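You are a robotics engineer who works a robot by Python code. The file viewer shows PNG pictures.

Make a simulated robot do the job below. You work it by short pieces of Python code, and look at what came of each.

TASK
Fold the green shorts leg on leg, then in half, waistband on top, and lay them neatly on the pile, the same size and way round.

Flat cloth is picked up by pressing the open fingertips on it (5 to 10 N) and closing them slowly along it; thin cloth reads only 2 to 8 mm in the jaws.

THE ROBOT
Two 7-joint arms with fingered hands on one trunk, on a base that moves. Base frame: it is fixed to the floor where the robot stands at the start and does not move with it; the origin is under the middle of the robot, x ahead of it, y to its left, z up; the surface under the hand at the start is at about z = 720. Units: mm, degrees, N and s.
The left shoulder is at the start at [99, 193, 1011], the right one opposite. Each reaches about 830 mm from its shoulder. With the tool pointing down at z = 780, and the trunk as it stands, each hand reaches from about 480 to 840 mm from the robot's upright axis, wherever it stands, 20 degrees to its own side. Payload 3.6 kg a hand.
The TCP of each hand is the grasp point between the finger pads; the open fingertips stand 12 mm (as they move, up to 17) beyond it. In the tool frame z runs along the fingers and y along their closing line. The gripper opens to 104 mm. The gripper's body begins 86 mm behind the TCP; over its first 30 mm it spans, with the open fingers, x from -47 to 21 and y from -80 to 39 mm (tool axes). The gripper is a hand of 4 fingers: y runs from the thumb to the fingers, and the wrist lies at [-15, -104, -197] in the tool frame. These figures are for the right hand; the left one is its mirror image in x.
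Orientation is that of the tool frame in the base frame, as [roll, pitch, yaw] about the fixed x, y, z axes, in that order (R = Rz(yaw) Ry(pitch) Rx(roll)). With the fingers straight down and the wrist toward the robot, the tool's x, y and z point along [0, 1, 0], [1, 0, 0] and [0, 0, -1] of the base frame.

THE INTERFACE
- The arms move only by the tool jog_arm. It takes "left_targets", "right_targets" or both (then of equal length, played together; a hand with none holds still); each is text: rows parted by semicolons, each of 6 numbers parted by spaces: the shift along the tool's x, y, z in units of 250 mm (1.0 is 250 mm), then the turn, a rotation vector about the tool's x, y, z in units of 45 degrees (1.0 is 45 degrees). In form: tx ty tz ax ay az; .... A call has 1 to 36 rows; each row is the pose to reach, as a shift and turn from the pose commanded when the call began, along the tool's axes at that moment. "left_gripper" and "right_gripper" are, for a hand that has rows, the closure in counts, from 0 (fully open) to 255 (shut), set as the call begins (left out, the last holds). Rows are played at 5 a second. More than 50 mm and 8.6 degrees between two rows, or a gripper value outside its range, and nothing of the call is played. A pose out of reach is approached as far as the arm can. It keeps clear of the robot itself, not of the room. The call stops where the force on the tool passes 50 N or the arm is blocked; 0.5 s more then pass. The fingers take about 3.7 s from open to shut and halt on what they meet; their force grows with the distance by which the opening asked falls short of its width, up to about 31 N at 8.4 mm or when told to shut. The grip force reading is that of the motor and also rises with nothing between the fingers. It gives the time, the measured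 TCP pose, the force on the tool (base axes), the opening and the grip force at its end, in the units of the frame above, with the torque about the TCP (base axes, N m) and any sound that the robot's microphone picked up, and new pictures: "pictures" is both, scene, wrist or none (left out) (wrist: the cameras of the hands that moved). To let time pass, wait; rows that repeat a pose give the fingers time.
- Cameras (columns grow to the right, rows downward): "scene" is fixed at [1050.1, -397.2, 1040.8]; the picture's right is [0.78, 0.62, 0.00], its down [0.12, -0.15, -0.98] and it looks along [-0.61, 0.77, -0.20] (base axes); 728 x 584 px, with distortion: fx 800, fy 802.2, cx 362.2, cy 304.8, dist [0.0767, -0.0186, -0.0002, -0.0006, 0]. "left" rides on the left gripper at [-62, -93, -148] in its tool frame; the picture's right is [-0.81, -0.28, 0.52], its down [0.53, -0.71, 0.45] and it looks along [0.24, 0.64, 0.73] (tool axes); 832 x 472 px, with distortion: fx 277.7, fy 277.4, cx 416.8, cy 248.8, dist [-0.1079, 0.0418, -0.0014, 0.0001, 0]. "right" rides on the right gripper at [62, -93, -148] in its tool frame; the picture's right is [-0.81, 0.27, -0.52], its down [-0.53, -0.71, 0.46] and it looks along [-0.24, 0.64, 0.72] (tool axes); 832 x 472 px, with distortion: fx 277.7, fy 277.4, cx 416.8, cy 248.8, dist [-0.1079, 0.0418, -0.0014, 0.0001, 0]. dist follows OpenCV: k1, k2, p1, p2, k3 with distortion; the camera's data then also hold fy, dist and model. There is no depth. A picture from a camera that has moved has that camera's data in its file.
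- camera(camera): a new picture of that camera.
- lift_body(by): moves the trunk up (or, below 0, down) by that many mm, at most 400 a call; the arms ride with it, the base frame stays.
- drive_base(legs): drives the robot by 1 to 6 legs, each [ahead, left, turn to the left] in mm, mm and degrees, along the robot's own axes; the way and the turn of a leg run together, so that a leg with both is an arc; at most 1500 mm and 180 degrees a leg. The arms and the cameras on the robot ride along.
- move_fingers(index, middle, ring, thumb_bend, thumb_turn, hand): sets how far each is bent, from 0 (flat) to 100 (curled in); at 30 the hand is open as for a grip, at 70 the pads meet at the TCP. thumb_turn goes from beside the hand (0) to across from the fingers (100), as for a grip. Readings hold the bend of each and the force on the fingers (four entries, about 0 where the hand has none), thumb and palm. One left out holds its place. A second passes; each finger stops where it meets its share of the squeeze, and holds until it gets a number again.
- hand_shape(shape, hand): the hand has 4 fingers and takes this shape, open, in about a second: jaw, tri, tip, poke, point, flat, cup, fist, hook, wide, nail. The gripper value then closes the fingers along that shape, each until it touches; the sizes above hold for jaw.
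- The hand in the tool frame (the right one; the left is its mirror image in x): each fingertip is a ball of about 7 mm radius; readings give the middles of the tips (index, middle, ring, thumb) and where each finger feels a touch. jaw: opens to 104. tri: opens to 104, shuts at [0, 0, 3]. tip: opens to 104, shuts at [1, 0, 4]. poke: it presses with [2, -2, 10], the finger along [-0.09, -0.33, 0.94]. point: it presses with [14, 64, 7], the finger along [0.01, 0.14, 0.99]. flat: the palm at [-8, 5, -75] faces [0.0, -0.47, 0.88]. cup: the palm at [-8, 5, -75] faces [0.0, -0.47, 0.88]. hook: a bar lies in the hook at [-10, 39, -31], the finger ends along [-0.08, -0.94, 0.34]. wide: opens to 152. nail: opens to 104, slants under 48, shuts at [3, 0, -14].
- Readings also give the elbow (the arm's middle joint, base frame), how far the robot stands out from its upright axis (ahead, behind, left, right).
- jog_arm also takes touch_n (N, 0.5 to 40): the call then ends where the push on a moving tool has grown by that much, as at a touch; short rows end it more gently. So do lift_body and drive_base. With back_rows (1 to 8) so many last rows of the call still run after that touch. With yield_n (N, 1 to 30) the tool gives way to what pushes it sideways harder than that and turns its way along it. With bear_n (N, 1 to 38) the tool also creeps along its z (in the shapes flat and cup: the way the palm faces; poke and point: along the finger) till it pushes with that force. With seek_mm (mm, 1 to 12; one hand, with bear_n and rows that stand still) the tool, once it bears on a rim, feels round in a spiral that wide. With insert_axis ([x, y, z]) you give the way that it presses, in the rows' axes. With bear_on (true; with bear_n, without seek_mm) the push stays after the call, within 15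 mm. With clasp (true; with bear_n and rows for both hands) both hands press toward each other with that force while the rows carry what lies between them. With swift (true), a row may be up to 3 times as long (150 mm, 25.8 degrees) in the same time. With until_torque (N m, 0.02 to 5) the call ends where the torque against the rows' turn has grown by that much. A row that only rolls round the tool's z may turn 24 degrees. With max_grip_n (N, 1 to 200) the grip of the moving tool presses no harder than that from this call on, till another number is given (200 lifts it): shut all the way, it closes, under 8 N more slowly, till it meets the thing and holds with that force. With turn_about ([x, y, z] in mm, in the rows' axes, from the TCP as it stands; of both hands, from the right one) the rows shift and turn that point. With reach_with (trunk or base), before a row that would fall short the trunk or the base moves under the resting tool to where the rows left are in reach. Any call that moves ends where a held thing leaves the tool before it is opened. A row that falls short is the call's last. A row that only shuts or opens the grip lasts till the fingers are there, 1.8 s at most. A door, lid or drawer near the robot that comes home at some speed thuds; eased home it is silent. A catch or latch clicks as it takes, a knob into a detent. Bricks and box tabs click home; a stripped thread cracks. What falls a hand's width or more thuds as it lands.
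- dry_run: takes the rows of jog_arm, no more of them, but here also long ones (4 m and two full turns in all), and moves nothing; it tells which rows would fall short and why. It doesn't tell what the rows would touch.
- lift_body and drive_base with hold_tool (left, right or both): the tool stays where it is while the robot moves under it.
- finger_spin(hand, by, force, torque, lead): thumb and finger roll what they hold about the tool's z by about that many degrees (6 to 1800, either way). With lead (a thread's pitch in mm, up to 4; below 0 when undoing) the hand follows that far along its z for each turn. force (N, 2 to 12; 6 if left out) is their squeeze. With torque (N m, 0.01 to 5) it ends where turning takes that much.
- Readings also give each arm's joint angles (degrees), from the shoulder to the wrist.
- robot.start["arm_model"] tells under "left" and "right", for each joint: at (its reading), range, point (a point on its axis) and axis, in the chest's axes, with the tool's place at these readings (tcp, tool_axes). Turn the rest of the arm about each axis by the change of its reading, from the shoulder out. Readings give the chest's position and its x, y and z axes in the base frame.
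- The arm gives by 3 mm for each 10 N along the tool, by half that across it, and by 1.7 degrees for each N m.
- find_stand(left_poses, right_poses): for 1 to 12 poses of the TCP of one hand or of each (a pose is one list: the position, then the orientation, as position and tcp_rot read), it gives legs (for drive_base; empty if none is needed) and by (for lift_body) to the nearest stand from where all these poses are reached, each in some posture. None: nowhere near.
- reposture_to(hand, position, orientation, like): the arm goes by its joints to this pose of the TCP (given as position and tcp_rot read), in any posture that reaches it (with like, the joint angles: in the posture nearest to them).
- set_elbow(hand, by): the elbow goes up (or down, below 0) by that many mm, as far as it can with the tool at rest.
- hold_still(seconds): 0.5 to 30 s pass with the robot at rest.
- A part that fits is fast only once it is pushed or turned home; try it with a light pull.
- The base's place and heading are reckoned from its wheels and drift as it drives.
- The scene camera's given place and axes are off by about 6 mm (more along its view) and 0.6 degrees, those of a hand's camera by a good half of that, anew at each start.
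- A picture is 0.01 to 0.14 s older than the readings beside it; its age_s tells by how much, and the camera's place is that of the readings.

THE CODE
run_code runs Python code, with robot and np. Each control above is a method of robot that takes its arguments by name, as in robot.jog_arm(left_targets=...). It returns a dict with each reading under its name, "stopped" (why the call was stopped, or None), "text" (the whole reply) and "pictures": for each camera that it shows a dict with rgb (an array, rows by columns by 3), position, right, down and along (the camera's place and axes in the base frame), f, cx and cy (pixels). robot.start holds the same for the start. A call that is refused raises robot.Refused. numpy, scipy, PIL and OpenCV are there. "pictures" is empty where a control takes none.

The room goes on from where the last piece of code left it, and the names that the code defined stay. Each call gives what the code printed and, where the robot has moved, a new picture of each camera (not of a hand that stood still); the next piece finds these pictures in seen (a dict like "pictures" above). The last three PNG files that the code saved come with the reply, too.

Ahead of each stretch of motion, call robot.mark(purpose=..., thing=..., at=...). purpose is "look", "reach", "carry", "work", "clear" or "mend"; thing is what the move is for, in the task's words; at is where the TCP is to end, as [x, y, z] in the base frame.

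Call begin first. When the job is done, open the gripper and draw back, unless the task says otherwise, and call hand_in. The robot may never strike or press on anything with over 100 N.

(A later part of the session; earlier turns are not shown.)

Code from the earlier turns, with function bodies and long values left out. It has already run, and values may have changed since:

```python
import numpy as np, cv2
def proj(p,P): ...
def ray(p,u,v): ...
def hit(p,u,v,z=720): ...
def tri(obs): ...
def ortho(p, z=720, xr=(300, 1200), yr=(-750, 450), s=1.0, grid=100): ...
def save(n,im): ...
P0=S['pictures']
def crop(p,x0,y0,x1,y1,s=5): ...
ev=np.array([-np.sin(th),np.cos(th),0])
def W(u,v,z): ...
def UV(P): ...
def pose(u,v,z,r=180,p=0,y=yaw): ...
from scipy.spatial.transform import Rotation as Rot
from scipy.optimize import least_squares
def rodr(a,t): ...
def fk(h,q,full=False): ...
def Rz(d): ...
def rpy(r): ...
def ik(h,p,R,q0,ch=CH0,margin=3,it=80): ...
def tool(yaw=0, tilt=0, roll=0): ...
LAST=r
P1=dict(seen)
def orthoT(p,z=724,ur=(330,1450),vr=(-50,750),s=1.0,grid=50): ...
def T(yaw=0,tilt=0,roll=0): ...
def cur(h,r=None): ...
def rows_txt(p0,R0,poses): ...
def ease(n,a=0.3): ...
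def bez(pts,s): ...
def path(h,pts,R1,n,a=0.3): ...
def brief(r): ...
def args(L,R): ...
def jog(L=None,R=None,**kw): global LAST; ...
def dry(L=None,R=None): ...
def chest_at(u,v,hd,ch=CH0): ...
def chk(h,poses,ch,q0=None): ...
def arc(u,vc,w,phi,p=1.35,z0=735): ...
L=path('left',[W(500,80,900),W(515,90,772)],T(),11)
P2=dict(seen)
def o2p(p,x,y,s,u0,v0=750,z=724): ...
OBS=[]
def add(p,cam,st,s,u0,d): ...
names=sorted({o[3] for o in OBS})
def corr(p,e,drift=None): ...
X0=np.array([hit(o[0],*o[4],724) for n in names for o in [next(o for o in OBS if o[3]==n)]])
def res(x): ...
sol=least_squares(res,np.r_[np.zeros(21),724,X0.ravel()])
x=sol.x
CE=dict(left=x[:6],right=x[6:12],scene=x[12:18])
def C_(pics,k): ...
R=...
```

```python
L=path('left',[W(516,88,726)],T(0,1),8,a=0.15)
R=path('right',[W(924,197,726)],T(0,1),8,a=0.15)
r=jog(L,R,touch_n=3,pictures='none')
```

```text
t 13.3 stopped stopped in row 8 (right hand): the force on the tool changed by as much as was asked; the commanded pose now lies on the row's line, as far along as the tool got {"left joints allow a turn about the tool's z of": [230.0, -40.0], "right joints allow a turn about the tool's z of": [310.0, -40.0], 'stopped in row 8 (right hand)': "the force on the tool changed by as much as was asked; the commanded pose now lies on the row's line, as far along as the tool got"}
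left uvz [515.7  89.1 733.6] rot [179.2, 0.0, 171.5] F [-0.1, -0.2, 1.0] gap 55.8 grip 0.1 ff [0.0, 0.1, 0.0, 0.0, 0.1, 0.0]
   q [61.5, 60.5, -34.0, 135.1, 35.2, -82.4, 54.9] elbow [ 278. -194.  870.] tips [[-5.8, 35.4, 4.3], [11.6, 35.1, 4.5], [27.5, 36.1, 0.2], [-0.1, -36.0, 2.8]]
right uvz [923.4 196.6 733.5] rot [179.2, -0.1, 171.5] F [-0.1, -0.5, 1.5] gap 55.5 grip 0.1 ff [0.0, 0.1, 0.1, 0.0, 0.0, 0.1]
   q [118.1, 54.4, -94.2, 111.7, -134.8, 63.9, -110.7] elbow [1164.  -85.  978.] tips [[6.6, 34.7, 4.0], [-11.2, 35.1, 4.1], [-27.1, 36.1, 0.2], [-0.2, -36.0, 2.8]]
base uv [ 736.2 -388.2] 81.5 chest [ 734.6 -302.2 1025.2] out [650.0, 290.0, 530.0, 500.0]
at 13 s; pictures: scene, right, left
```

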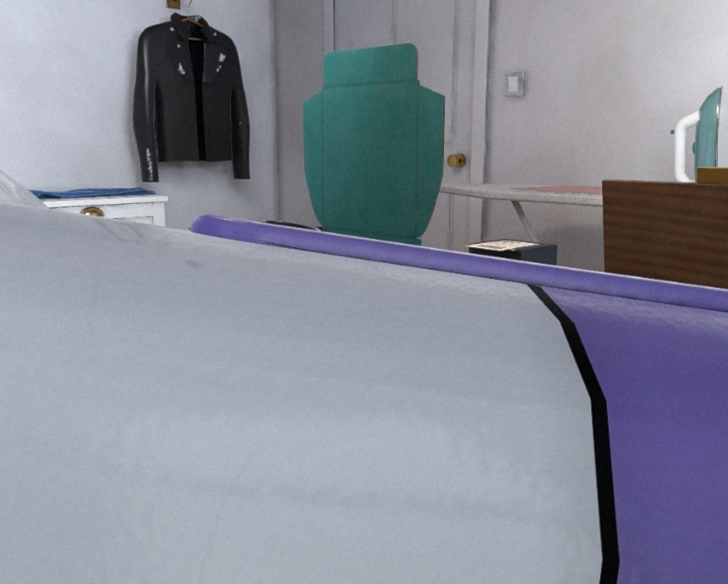

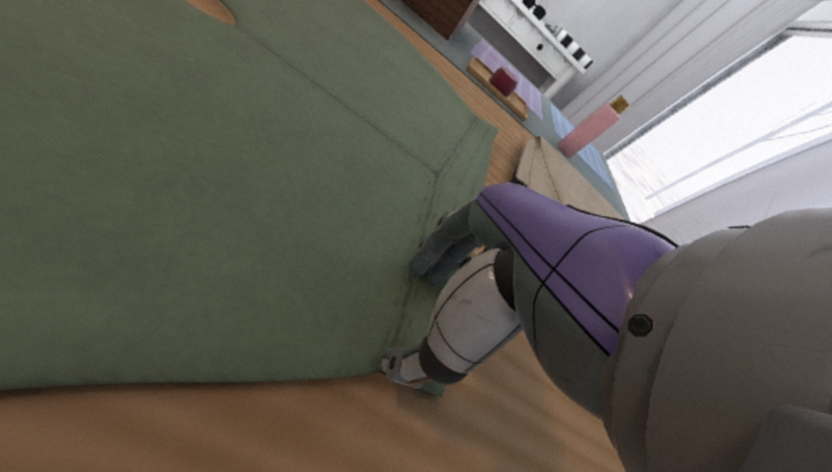

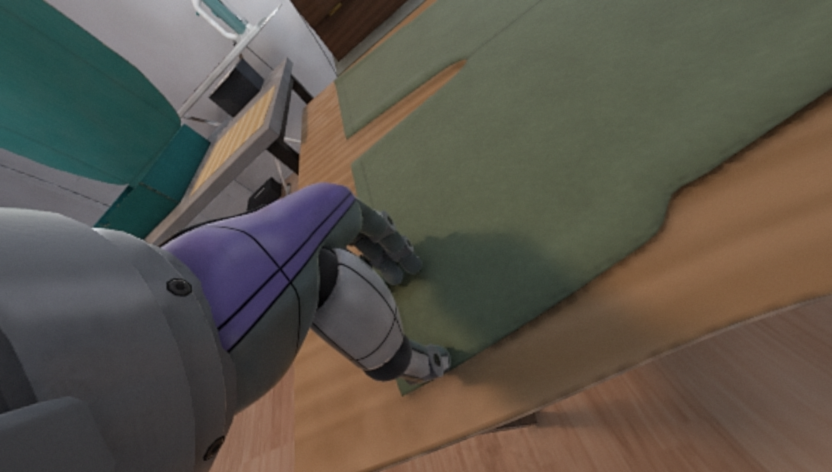

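```python
def hold(h,n,d=(0,0,0),m=None):
    p,R=cur(h);m=m or n;d=np.array(d,float)
    return [(p+d*min(1,(i+1)/m),R) for i in range(n)]
robot.mark(purpose='work',thing='green shorts, pinch the near leg',at=[float(x) for x in W(516,108,732)])
r=jog(hold('left',4),hold('right',4),bear_n=7)
r=jog(hold('left',13,20*ev,10),hold('right',13,20*ev,10),bear_n=7,left_gripper=255,right_gripper=255)
```

```text
t 14.2 stopped None {'left_mean force': [0.56, 0.02, 4.98], 'right_mean force': [-0.4, -0.82, 4.52], "left joints allow a turn about the tool's z of": [230.0, -40.0], "right joints allow a turn about the tool's z of": [310.0, -40.0]}
left uvz [515.5  88.9 733.2] rot [178.8, 0.0, 171.4] F [0.7, -0.1, 7.4] gap 55.5 grip 0.0 ff [0.1, 0.0, 0.0, 0.0, 0.0, 0.0]
   q [61.1, 60.5, -34.0, 135.2, 34.6, -82.0, 54.9] elbow [ 279. -195.  870.] tips [[-5.8, 35.4, 4.3], [11.6, 35.1, 4.5], [27.5, 36.1, 0.2], [-0.1, -36.0, 2.8]]
right uvz [923.1 196.3 732.8] rot [179.0, -0.1, 171.4] F [-0.3, -1.1, 7.3] gap 55.6 grip 0.1 ff [0.1, 0.1, 0.1, 0.0, 0.1, 0.1]
   q [117.8, 54.3, -94.2, 111.7, -135.3, 63.8, -110.4] elbow [1164.  -85.  977.] tips [[6.6, 34.7, 4.0], [-11.2, 35.1, 4.1], [-27.1, 36.1, 0.2], [-0.2, -36.0, 2.8]]
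base uv [ 736.2 -388.2] 81.5 chest [ 734.7 -303.1 1025.4] out [650.0, 290.0, 530.0, 500.0]
t 17.4 stopped None {'left_mean force': [1.49, -0.4, 6.63], 'right_mean force': [-1.43, 1.34, 7.48], "left joints allow a turn about the tool's z of": [230.0, -40.0], "right joints allow a turn about the tool's z of": [160.0, -30.0]}
left uvz [516.1 108.5 733.9] rot [178.9, 0.1, 171.4] F [2.1, 0.0, 6.6] gap 4.2 grip 31.0 ff [0.1, 0.0, 0.0, 0.0, 0.0, 0.0]
   q [64.0, 57.9, -34.6, 131.1, 35.4, -82.2, 52.3] elbow [ 287. -183.  863.] tips [[-4.8, 9.1, 3.9], [9.0, 4.5, 2.7], [27.9, 2.1, 0.1], [-2.4, -7.0, -0.1]]
right uvz [921.8 217.1 733.9] rot [179.0, -0.1, 171.6] F [-1.5, -0.9, 8.3] gap 0.0 grip 31.1 ff [0.0, 0.1, 0.0, 0.0, 0.0, 0.1]
   q [118.1, 51.8, -93.7, 106.7, -133.6, 62.3, -112.9] elbow [1155.  -74.  977.] tips [[6.1, 2.3, 4.0], [-9.8, 2.6, 3.8], [-27.6, -0.5, -0.3], [-1.0, -15.0, 3.8]]
base uv [ 736.3 -388.2] 81.5 chest [ 734.6 -303.  1025.3] out [650.0, 290.0, 520.0, 490.0]
at 17 s; pictures: scene, right, left
```

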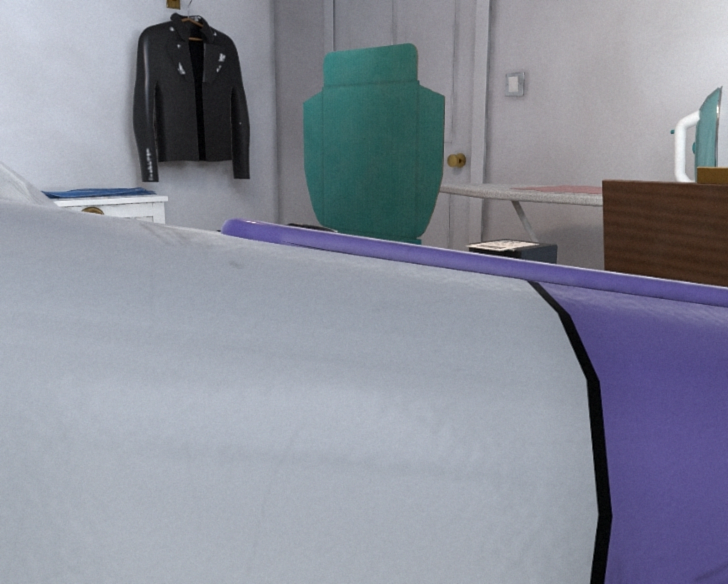

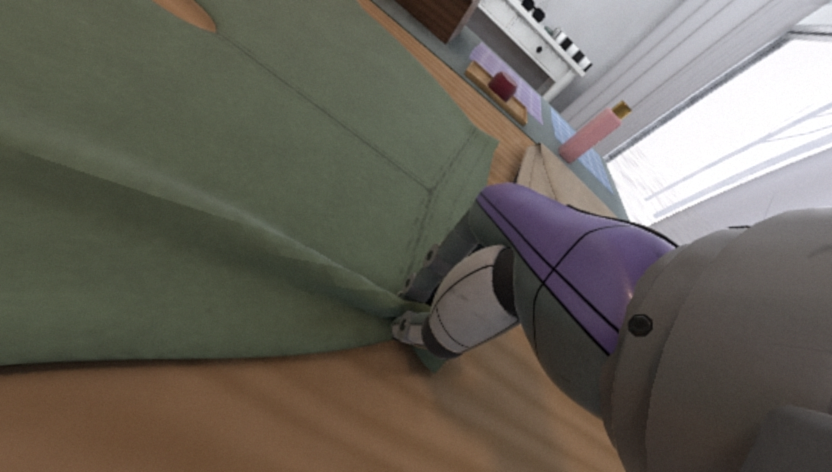

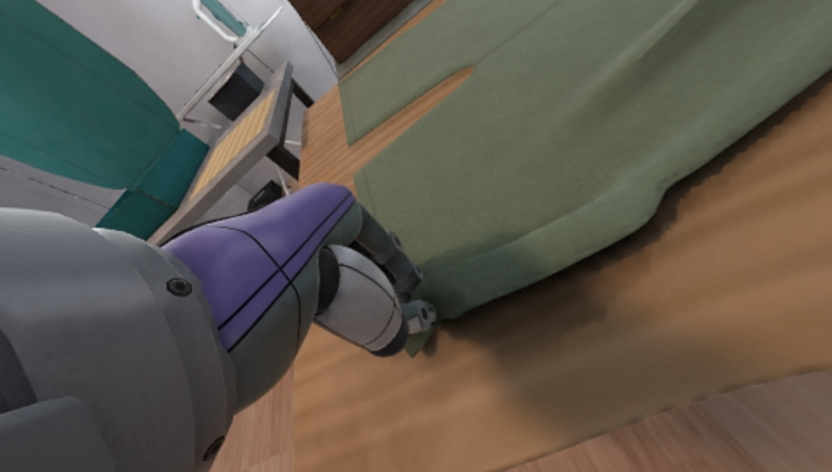

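```python
P3=dict(seen)
def arcs(f0,f1,n,a=0.3,p=1.35,wl=243,wr=136,lead=None):
    fs=f0+(f1-f0)*ease(n,a)
    return [(arc(516,353,wl,f,p,737),T(0,1)) for f in fs],[(arc(922,353,wr,f,p,737),T(0,1)) for f in fs]
L,R=arcs(0,45,8)
robot.mark(purpose='work',thing='green shorts, fold leg on leg',at=[float(x) for x in L[-1][0]])
r=jog(L,R)
save('a.png',np.hstack([crop(P3['left'],330,220,500,400,4),crop(P3['right'],330,220,500,400,4)]))
```

```text
t 19.6 stopped None {"left joints allow a turn about the tool's z of": [130.0, -150.0], "right joints allow a turn about the tool's z of": [120.0, -30.0]}
left uvz [514.8 208.1 878.4] rot [179.3, -0.2, 171.9] F [0.3, -0.4, -1.1] gap 0.0 grip 31.1 ff [0.0, 0.0, 0.0, 0.0, 0.0, 0.0]
   q [95.1, 43.4, -33.8, 109.6, 47.2, -99.5, 38.4] elbow [340. -71. 907.] tips [[-6.9, 9.3, 4.5], [9.8, 0.9, 2.9], [26.7, -0.1, 0.1], [-3.7, -6.1, 1.2]]
right uvz [922.8 271.3 814.3] rot [179.2, 0.1, 171.5] F [-0.6, -0.1, -0.6] gap 0.0 grip 31.3 ff [0.0, 0.1, 0.0, 0.1, 0.1, 0.0]
   q [126.0, 46.2, -88.8, 94.4, -120.8, 66.2, -125.4] elbow [1132.  -50. 1009.] tips [[7.5, 4.5, 5.0], [-5.7, 4.3, 4.0], [-27.6, -0.5, -0.3], [1.7, -12.8, 4.1]]
base uv [ 736.2 -388.2] 81.5 chest [ 734.5 -302.  1025.2] out [700.0, 290.0, 470.0, 460.0]
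at 20 s; pictures: scene, right, left, a.png
```

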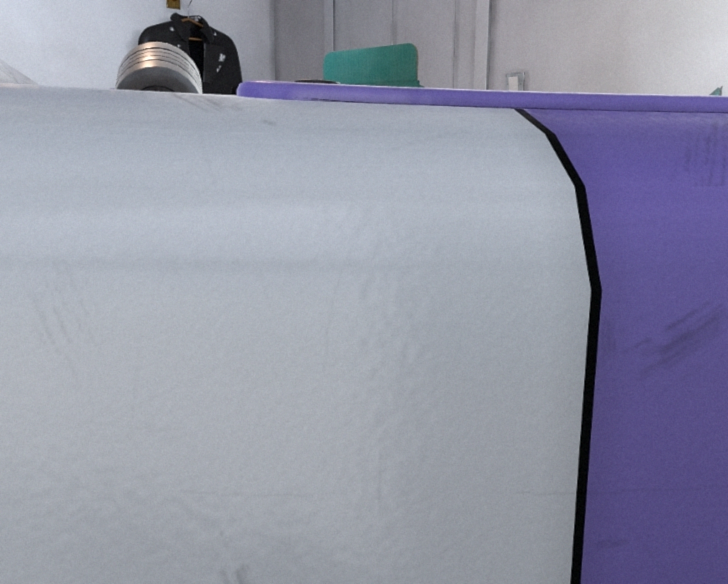

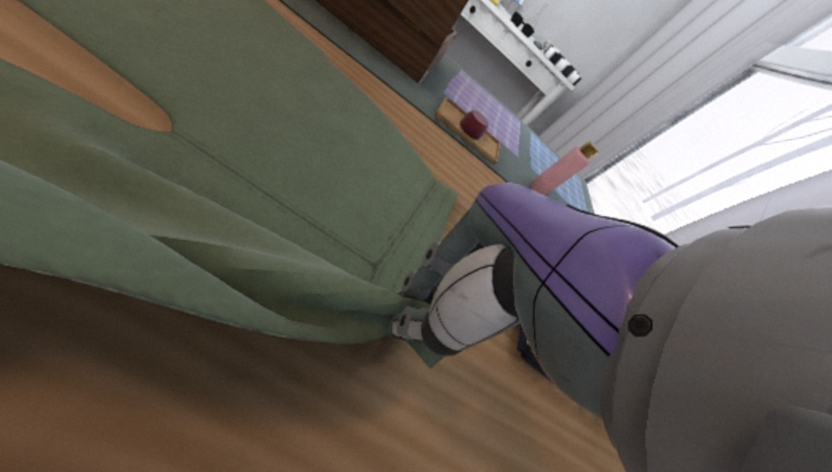

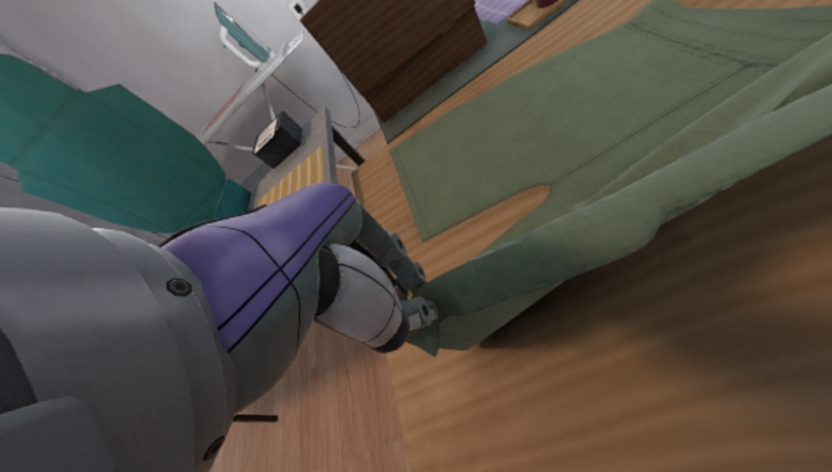

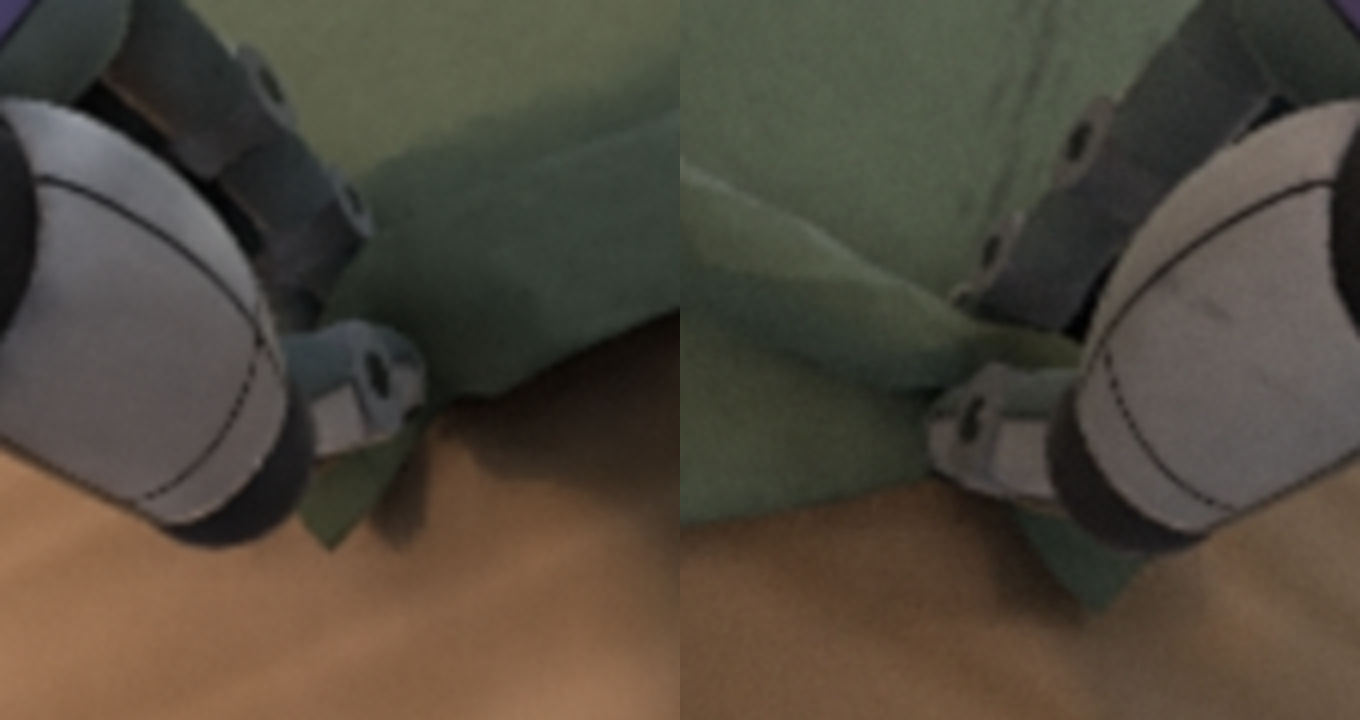

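```python
P4=dict(seen)
save('a.png',orthoT(C_(P4,'left'),z=720,ur=(330,1050),vr=(100,750),s=1.5));save('b.png',orthoT(C_(P4,'right'),z=720,ur=(450,1250),vr=(100,750),s=1.5))
save('c.png',np.vstack([crop(P4['left'],332,0,832,400,2),crop(P4['right'],0,50,500,420,2)]))
```

```text
at 20 s; pictures: a.png, b.png, c.png
```

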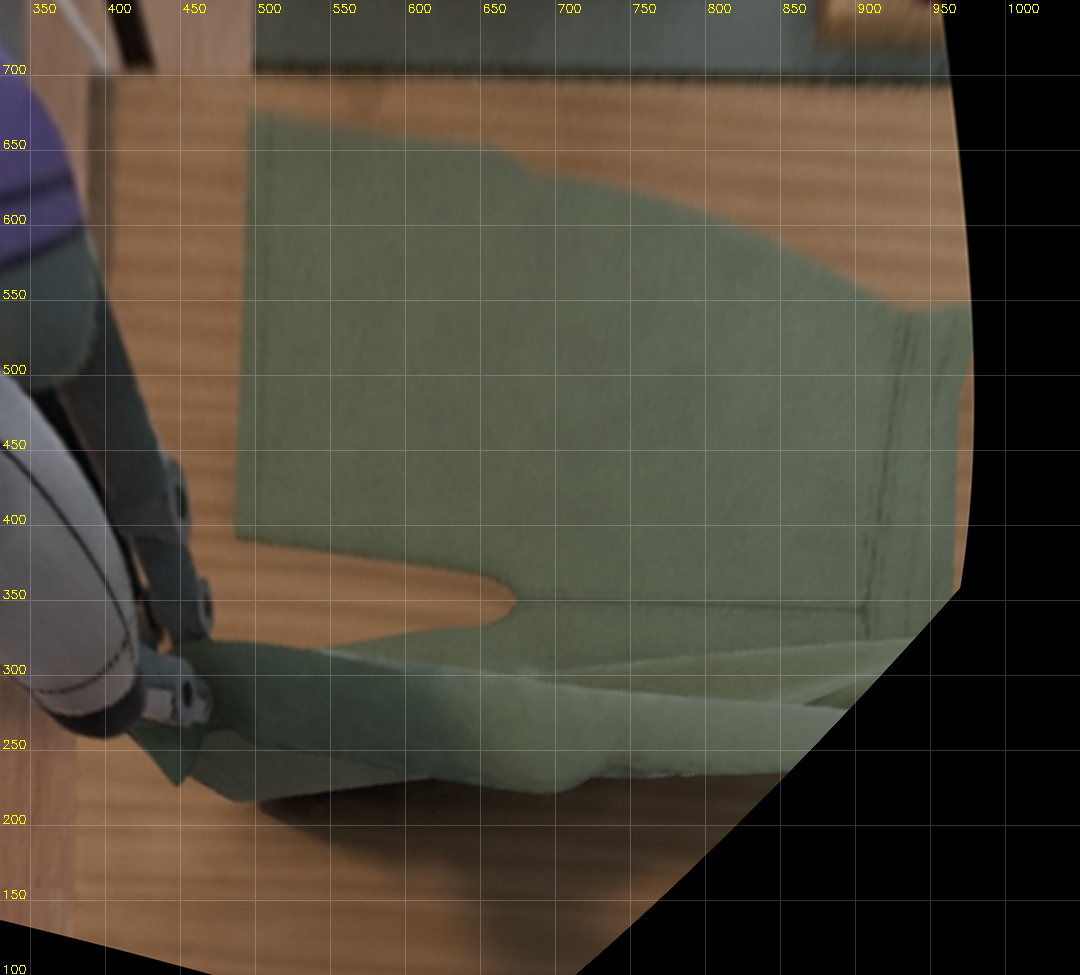

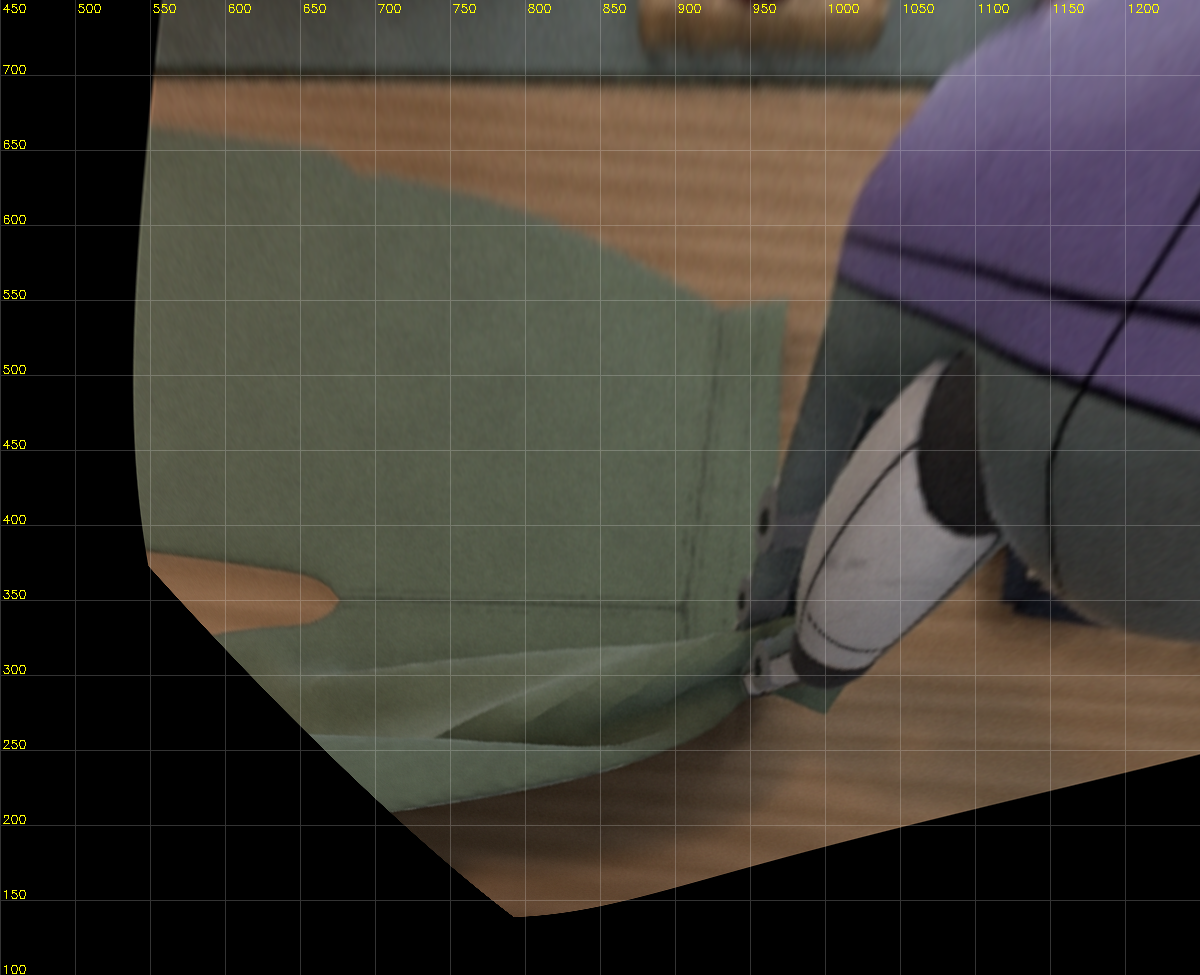

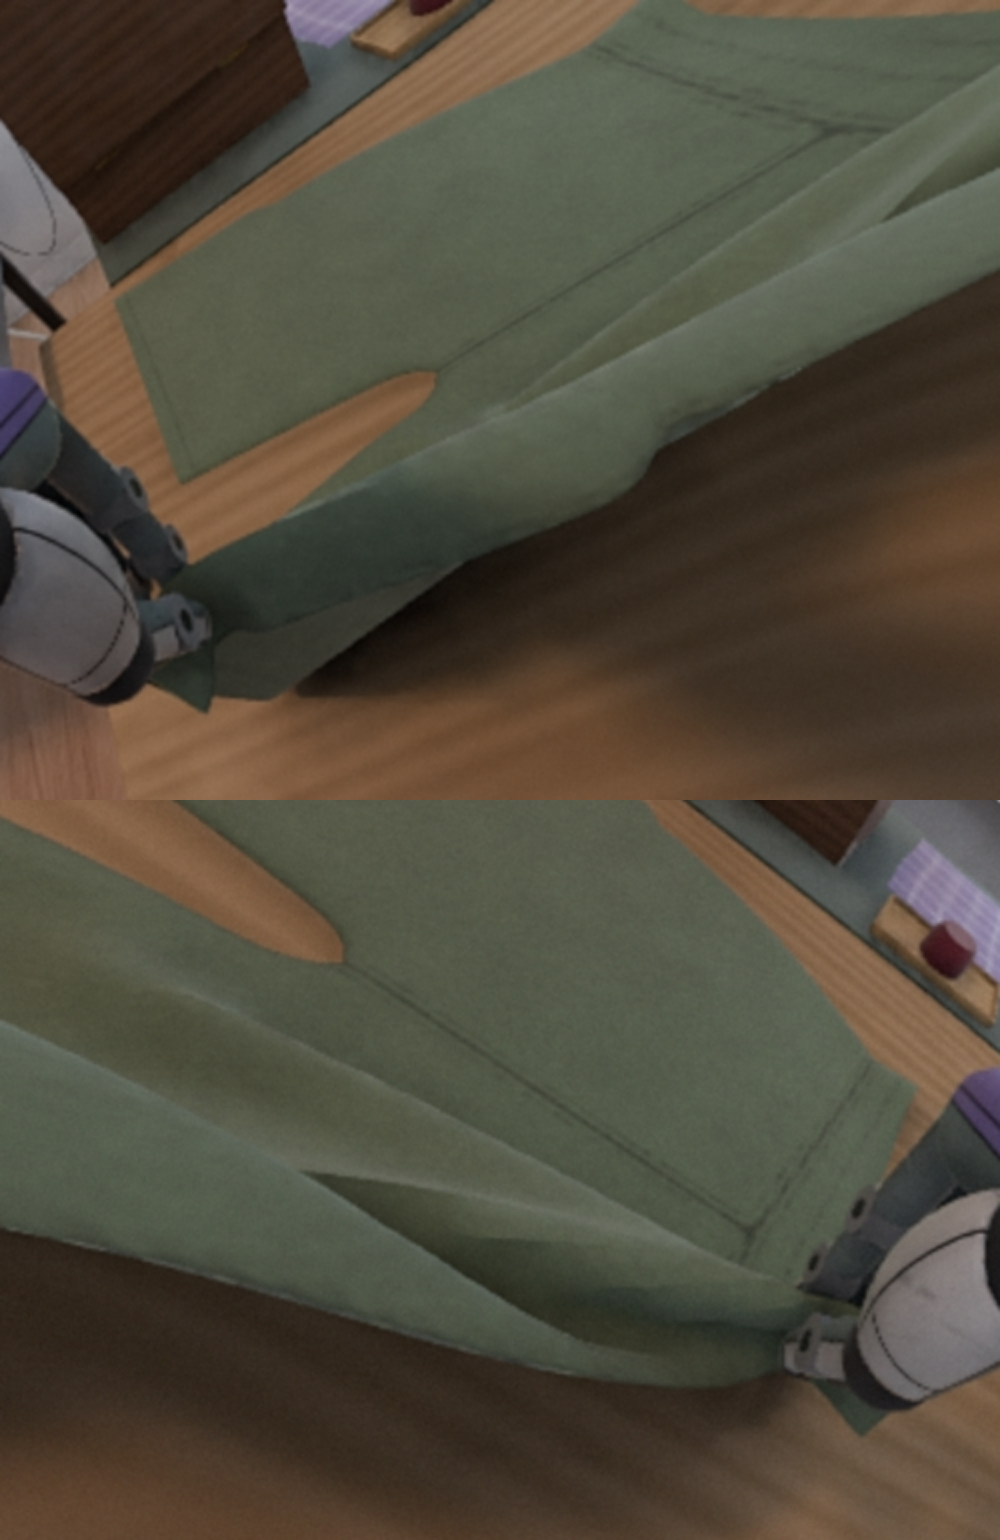

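```python
im=crop(P0['scene'],0,400,160,584,5).copy()
sc=C_(P0,'scene')
for (X,Y,Z) in [(x_,y_,z_) for x_ in (-250,0,100,200,300) for y_ in (0,100,200,290) for z_ in (300,450,600)]:
    px=proj(sc,np.array([X,Y,Z],float));c=((px-[0,400])*5).round().astype(int)
    if 0<c[0]<420 and 0<c[1]<920: cv2.circle(im,tuple(int(a) for a in c),3,(255,255,0),-1);cv2.putText(im,f'{X},{Y},{Z}',tuple(int(a) for a in c),0,0.45,(255,255,0),1)
save('a.png',np.hstack([crop(P0['scene'],0,400,160,584,5),im]))
for px in [(831,471),(760,471),(700,471),(831,420),(831,380)]:
    print(px,[hit(P0['left'],*px,z).round() for z in (0,300,600)])
```

```text
(831, 471) [array([125., -60.,   0.]), array([177.,  24., 300.]), array([229., 109., 600.])]
(760, 471) [array([131.,  34.,   0.]), array([182.,  93., 300.]), array([232., 152., 600.])]
(700, 471) [array([145., 132.,   0.]), array([192., 164., 300.]), array([239., 196., 600.])]
(831, 420) [array([ 188., -140.,    0.]), array([223., -33., 300.]), array([258.,  73., 600.])]
(831, 380) [array([ 244., -208.,    0.]), array([263., -82., 300.]), array([283.,  43., 600.])]
at 20 s; pictures: a.png
```

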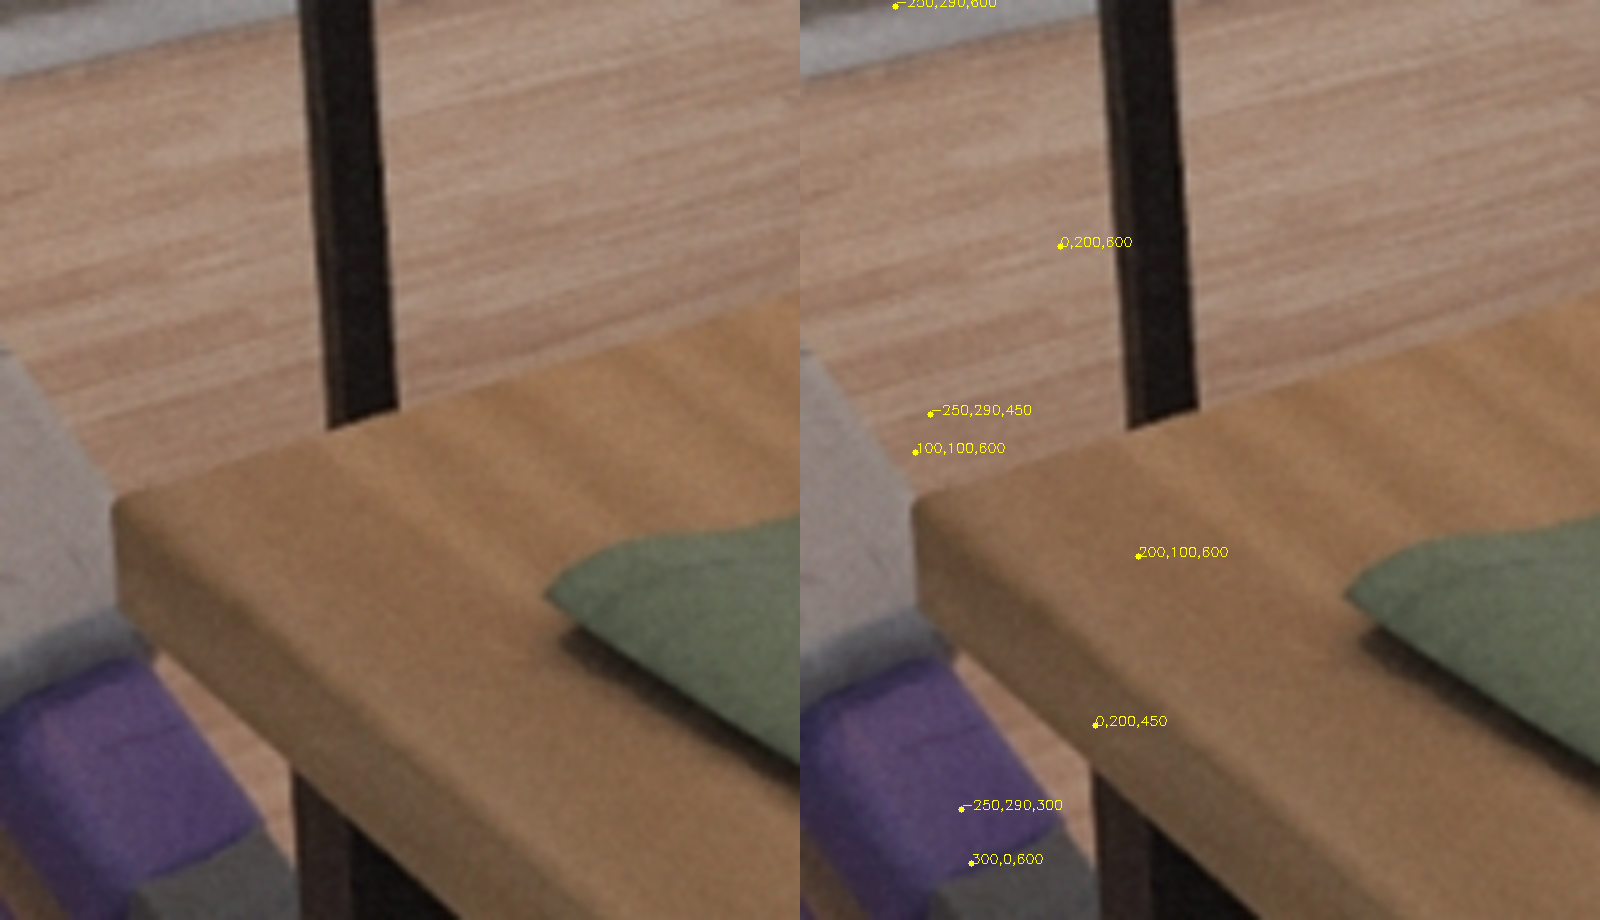

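```python
L=path('left',[W(518,290,962),W(521,362,966)],T(0,0),8)
R=path('right',[W(924,312,853),W(926,349,856)],T(0,0),8)
chk('left',L[-1:],chest_at(765,-140,81.5));chk('right',R[-1:],chest_at(765,-140,81.5))
robot.mark(purpose='work',thing='green shorts, fold leg on leg',at=[float(x) for x in L[-1][0]])
r=jog(L,R)
```

```text
left [521. 362. 966.] err 0.0 [ 105.   54.  -28.  122.   67. -112.   46.] [329. 150. 961.]
right [926. 349. 856.] err 0.0 [ 132.   59.  -86.  134. -118.   85. -105.] [1211.  143. 1028.]
t 21.8 stopped None {"left joints allow a turn about the tool's z of": [30.0, -50.0], "right joints allow a turn about the tool's z of": [70.0, -20.0]}
left uvz [521.2 361.9 965.5] rot [179.8, -0.1, 171.6] F [0.5, -0.2, -0.8] gap 0.0 grip 31.3 ff [0.0, 0.0, 0.0, 0.0, 0.0, 0.0]
   q [123.6, 20.7, -40.0, 52.5, 41.5, -88.3, 15.2] elbow [ 450.   14. 1016.] tips [[-6.9, 9.3, 4.5], [9.8, 0.9, 2.9], [26.7, -0.1, 0.1], [-3.7, -6.1, 1.2]]
right uvz [925.4 349.1 855.9] rot [179.7, 0.0, 171.9] F [-0.6, 0.1, -0.5] gap 0.0 grip 30.7 ff [0.0, 0.1, 0.0, 0.1, 0.0, 0.0]
   q [129.3, 33.6, -85.8, 67.4, -112.2, 64.7, -142.7] elbow [1076.  -11. 1025.] tips [[7.5, 4.5, 5.0], [-5.7, 4.3, 4.0], [-27.6, -0.5, -0.3], [1.7, -12.8, 4.1]]
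base uv [ 736.2 -388.2] 81.5 chest [ 734.5 -302.  1025.2] out [790.0, 290.0, 360.0, 410.0]
at 22 s; pictures: scene, right, left
```

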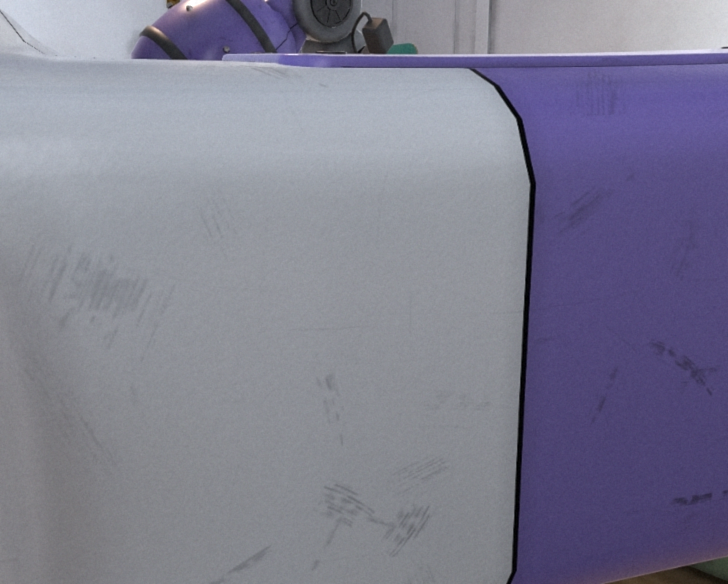

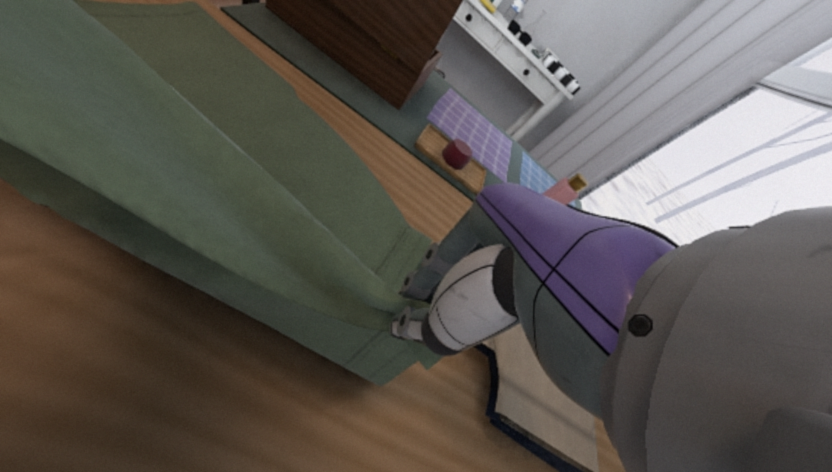

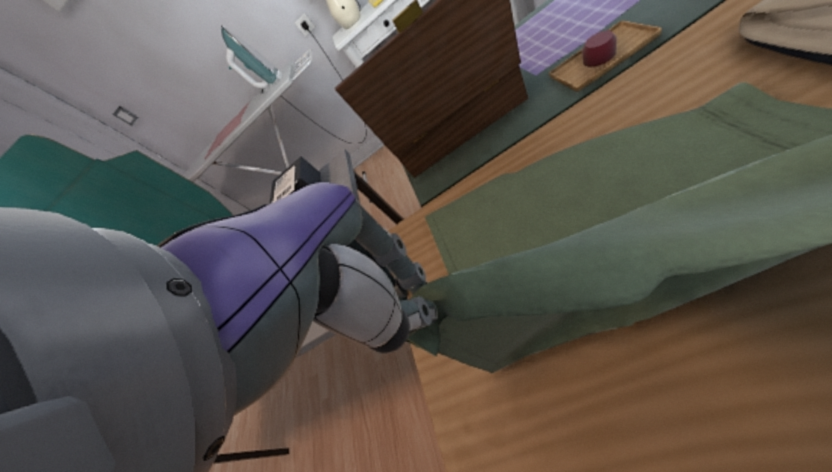

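```python
P5=dict(seen)
for z in (720,750,780): print(UV(hit(C_(P5,'left'),492,372,z)).round(),UV(hit(C_(P5,'right'),376,385,z)).round())
r=robot.drive_base(legs=[[243,-28,0]],hold_tool='both');LAST=r;brief(r)
```

```text
[490. 354. 720.] [971. 325. 720.]
[497. 347. 750.] [959. 318. 750.]
[504. 341. 780.] [948. 311. 780.]
t 28.7 stopped None {}
left uvz [523.7 360.6 966. ] rot [180.0, 0.3, 171.4] F [0.4, -0.3, -1.0] gap 0.0 grip 31.3 ff [0.0, 0.0, 0.1, 0.1, 0.1, 0.0]
   q [101.7, 50.0, -23.8, 122.2, 63.6, -115.3, 44.3] elbow [342. 158. 948.] tips [[-6.9, 9.3, 4.5], [9.8, 0.9, 2.9], [26.7, -0.1, 0.1], [-3.7, -6.1, 1.2]]
right uvz [928.2 346.5 855.7] rot [179.7, 0.0, 171.7] F [-1.0, 0.0, -0.6] gap 0.0 grip 30.9 ff [0.1, 0.0, 0.1, 0.1, 0.0, 0.1]
   q [132.4, 59.5, -87.4, 133.7, -119.1, 83.1, -104.8] elbow [1212.  135. 1032.] tips [[7.5, 4.5, 5.0], [-5.7, 4.3, 4.0], [-27.6, -0.5, -0.3], [1.7, -12.8, 4.1]]
base uv [ 765.5 -144.9] 81.3 chest [ 764.2  -61.4 1026.1] out [540.0, 290.0, 500.0, 510.0]
at 29 s; pictures: scene, right
```

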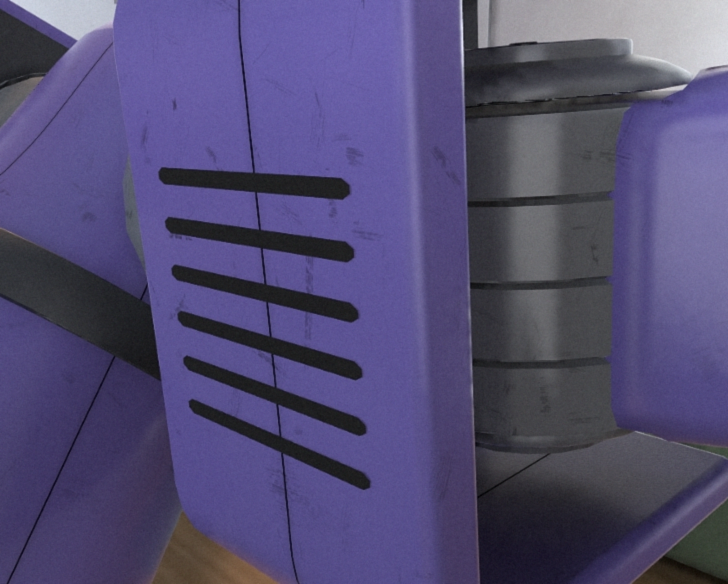

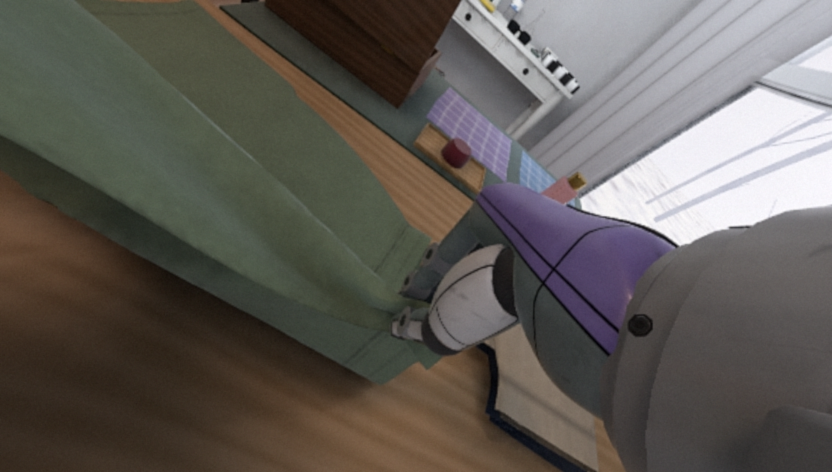

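```python
def sup(s,p=1.35):
    f=s*np.pi/2;c,sn=np.sin(f),np.cos(f);r_=1/(abs(c)**p+abs(sn)**p)**(1/p);return r_*c,r_*sn
pl0=UV(cur('left')[0]);pr0=UV(cur('right')[0])
def down(s):
    a,b=sup(s)
    l=W(pl0[0]+(530-pl0[0])*a,pl0[1]+(588-pl0[1])*a,744+(pl0[2]-744)*b)
    rr=W(pr0[0]+(932-pr0[0])*a,pr0[1]+(468-pr0[1])*a,746+(pr0[2]-746)*b)
    return (l,T(0,-15*np.clip((s-0.15)/0.6,0,1))),(rr,T(0,-38*s))
pp=[down(s) for s in 0.78*ease(12)]
L=[a for a,b in pp];R=[b for a,b in pp]
dry(L+[down(0.9)[0],down(1)[0]],R+[down(0.9)[1],down(1)[1]])
```

```text
every row is in reach
left fingertips at the last pose, as now bent (base frame): [[618.0, 511.0, 737.0], [600.0, 506.0, 741.0], [583.0, 508.0, 744.0], [613.0, 498.0, 745.0]]
right fingertips at the last pose, as now bent (base frame): [[984.0, 328.0, 740.0], [997.0, 327.0, 740.0], [1018.0, 323.0, 746.0], [987.0, 315.0, 751.0]]
at 30 s; pictures: scene
```

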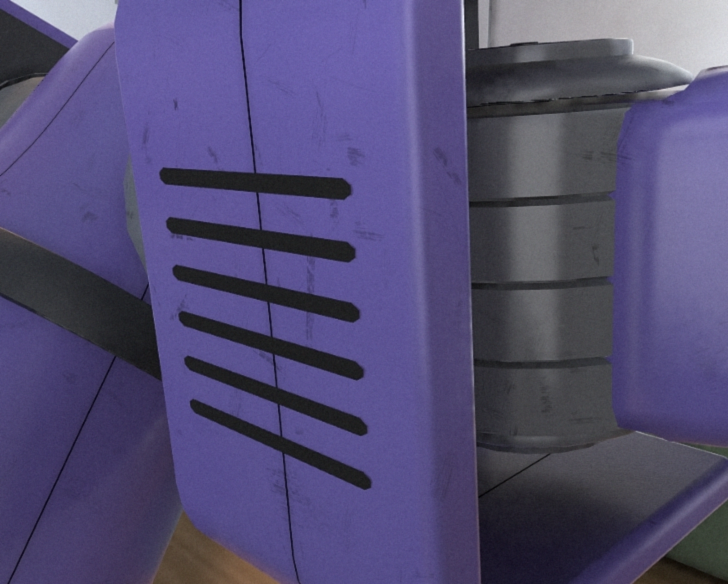

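```python
robot.mark(purpose='work',thing='green shorts, fold leg on leg',at=[float(x) for x in down(1)[0][0]])
r=jog(L,R,pictures='wrist')
P6=r['pictures']
save('a.png',orthoT(C_(P6,'left'),z=722,ur=(330,1050),vr=(250,750),s=1.5));save('b.png',orthoT(C_(P6,'right'),z=722,ur=(450,1400),vr=(200,750),s=1.5))
```

```text
t 32.8 stopped None {"left joints allow a turn about the tool's z of": [40.0, -70.0], "right joints allow a turn about the tool's z of": [90.0, -20.0]}
left uvz [529.  552.9 811.6] rot [-164.9, -0.1, 171.6] F [0.4, -0.2, -0.2] gap 0.0 grip 31.2 ff [0.0, 0.0, 0.1, 0.1, 0.0, 0.1]
   q [111.2, 29.0, -50.2, 59.0, 52.8, -87.7, 19.3] elbow [442. 234. 953.] tips [[-6.9, 9.3, 4.5], [9.8, 0.3, 2.8], [26.7, -0.1, 0.1], [-3.7, -6.1, 1.2]]
right uvz [931.5 449.1 778.9] rot [-150.5, 0.0, 171.6] F [-0.6, -0.3, -0.2] gap 0.0 grip 31.3 ff [0.0, 0.0, 0.1, 0.0, 0.1, 0.0]
   q [125.6, 36.0, -89.5, 78.4, -96.2, 83.8, -137.6] elbow [1118.  223. 1006.] tips [[7.5, 4.5, 5.0], [-5.7, 4.3, 4.0], [-27.6, -0.5, -0.3], [1.7, -12.8, 4.1]]
base uv [ 765.6 -144.9] 81.3 chest [ 764.2  -61.2 1025.4] out [760.0, 290.0, 400.0, 420.0]
at 33 s; pictures: scene, right, left, a.png, b.png
```

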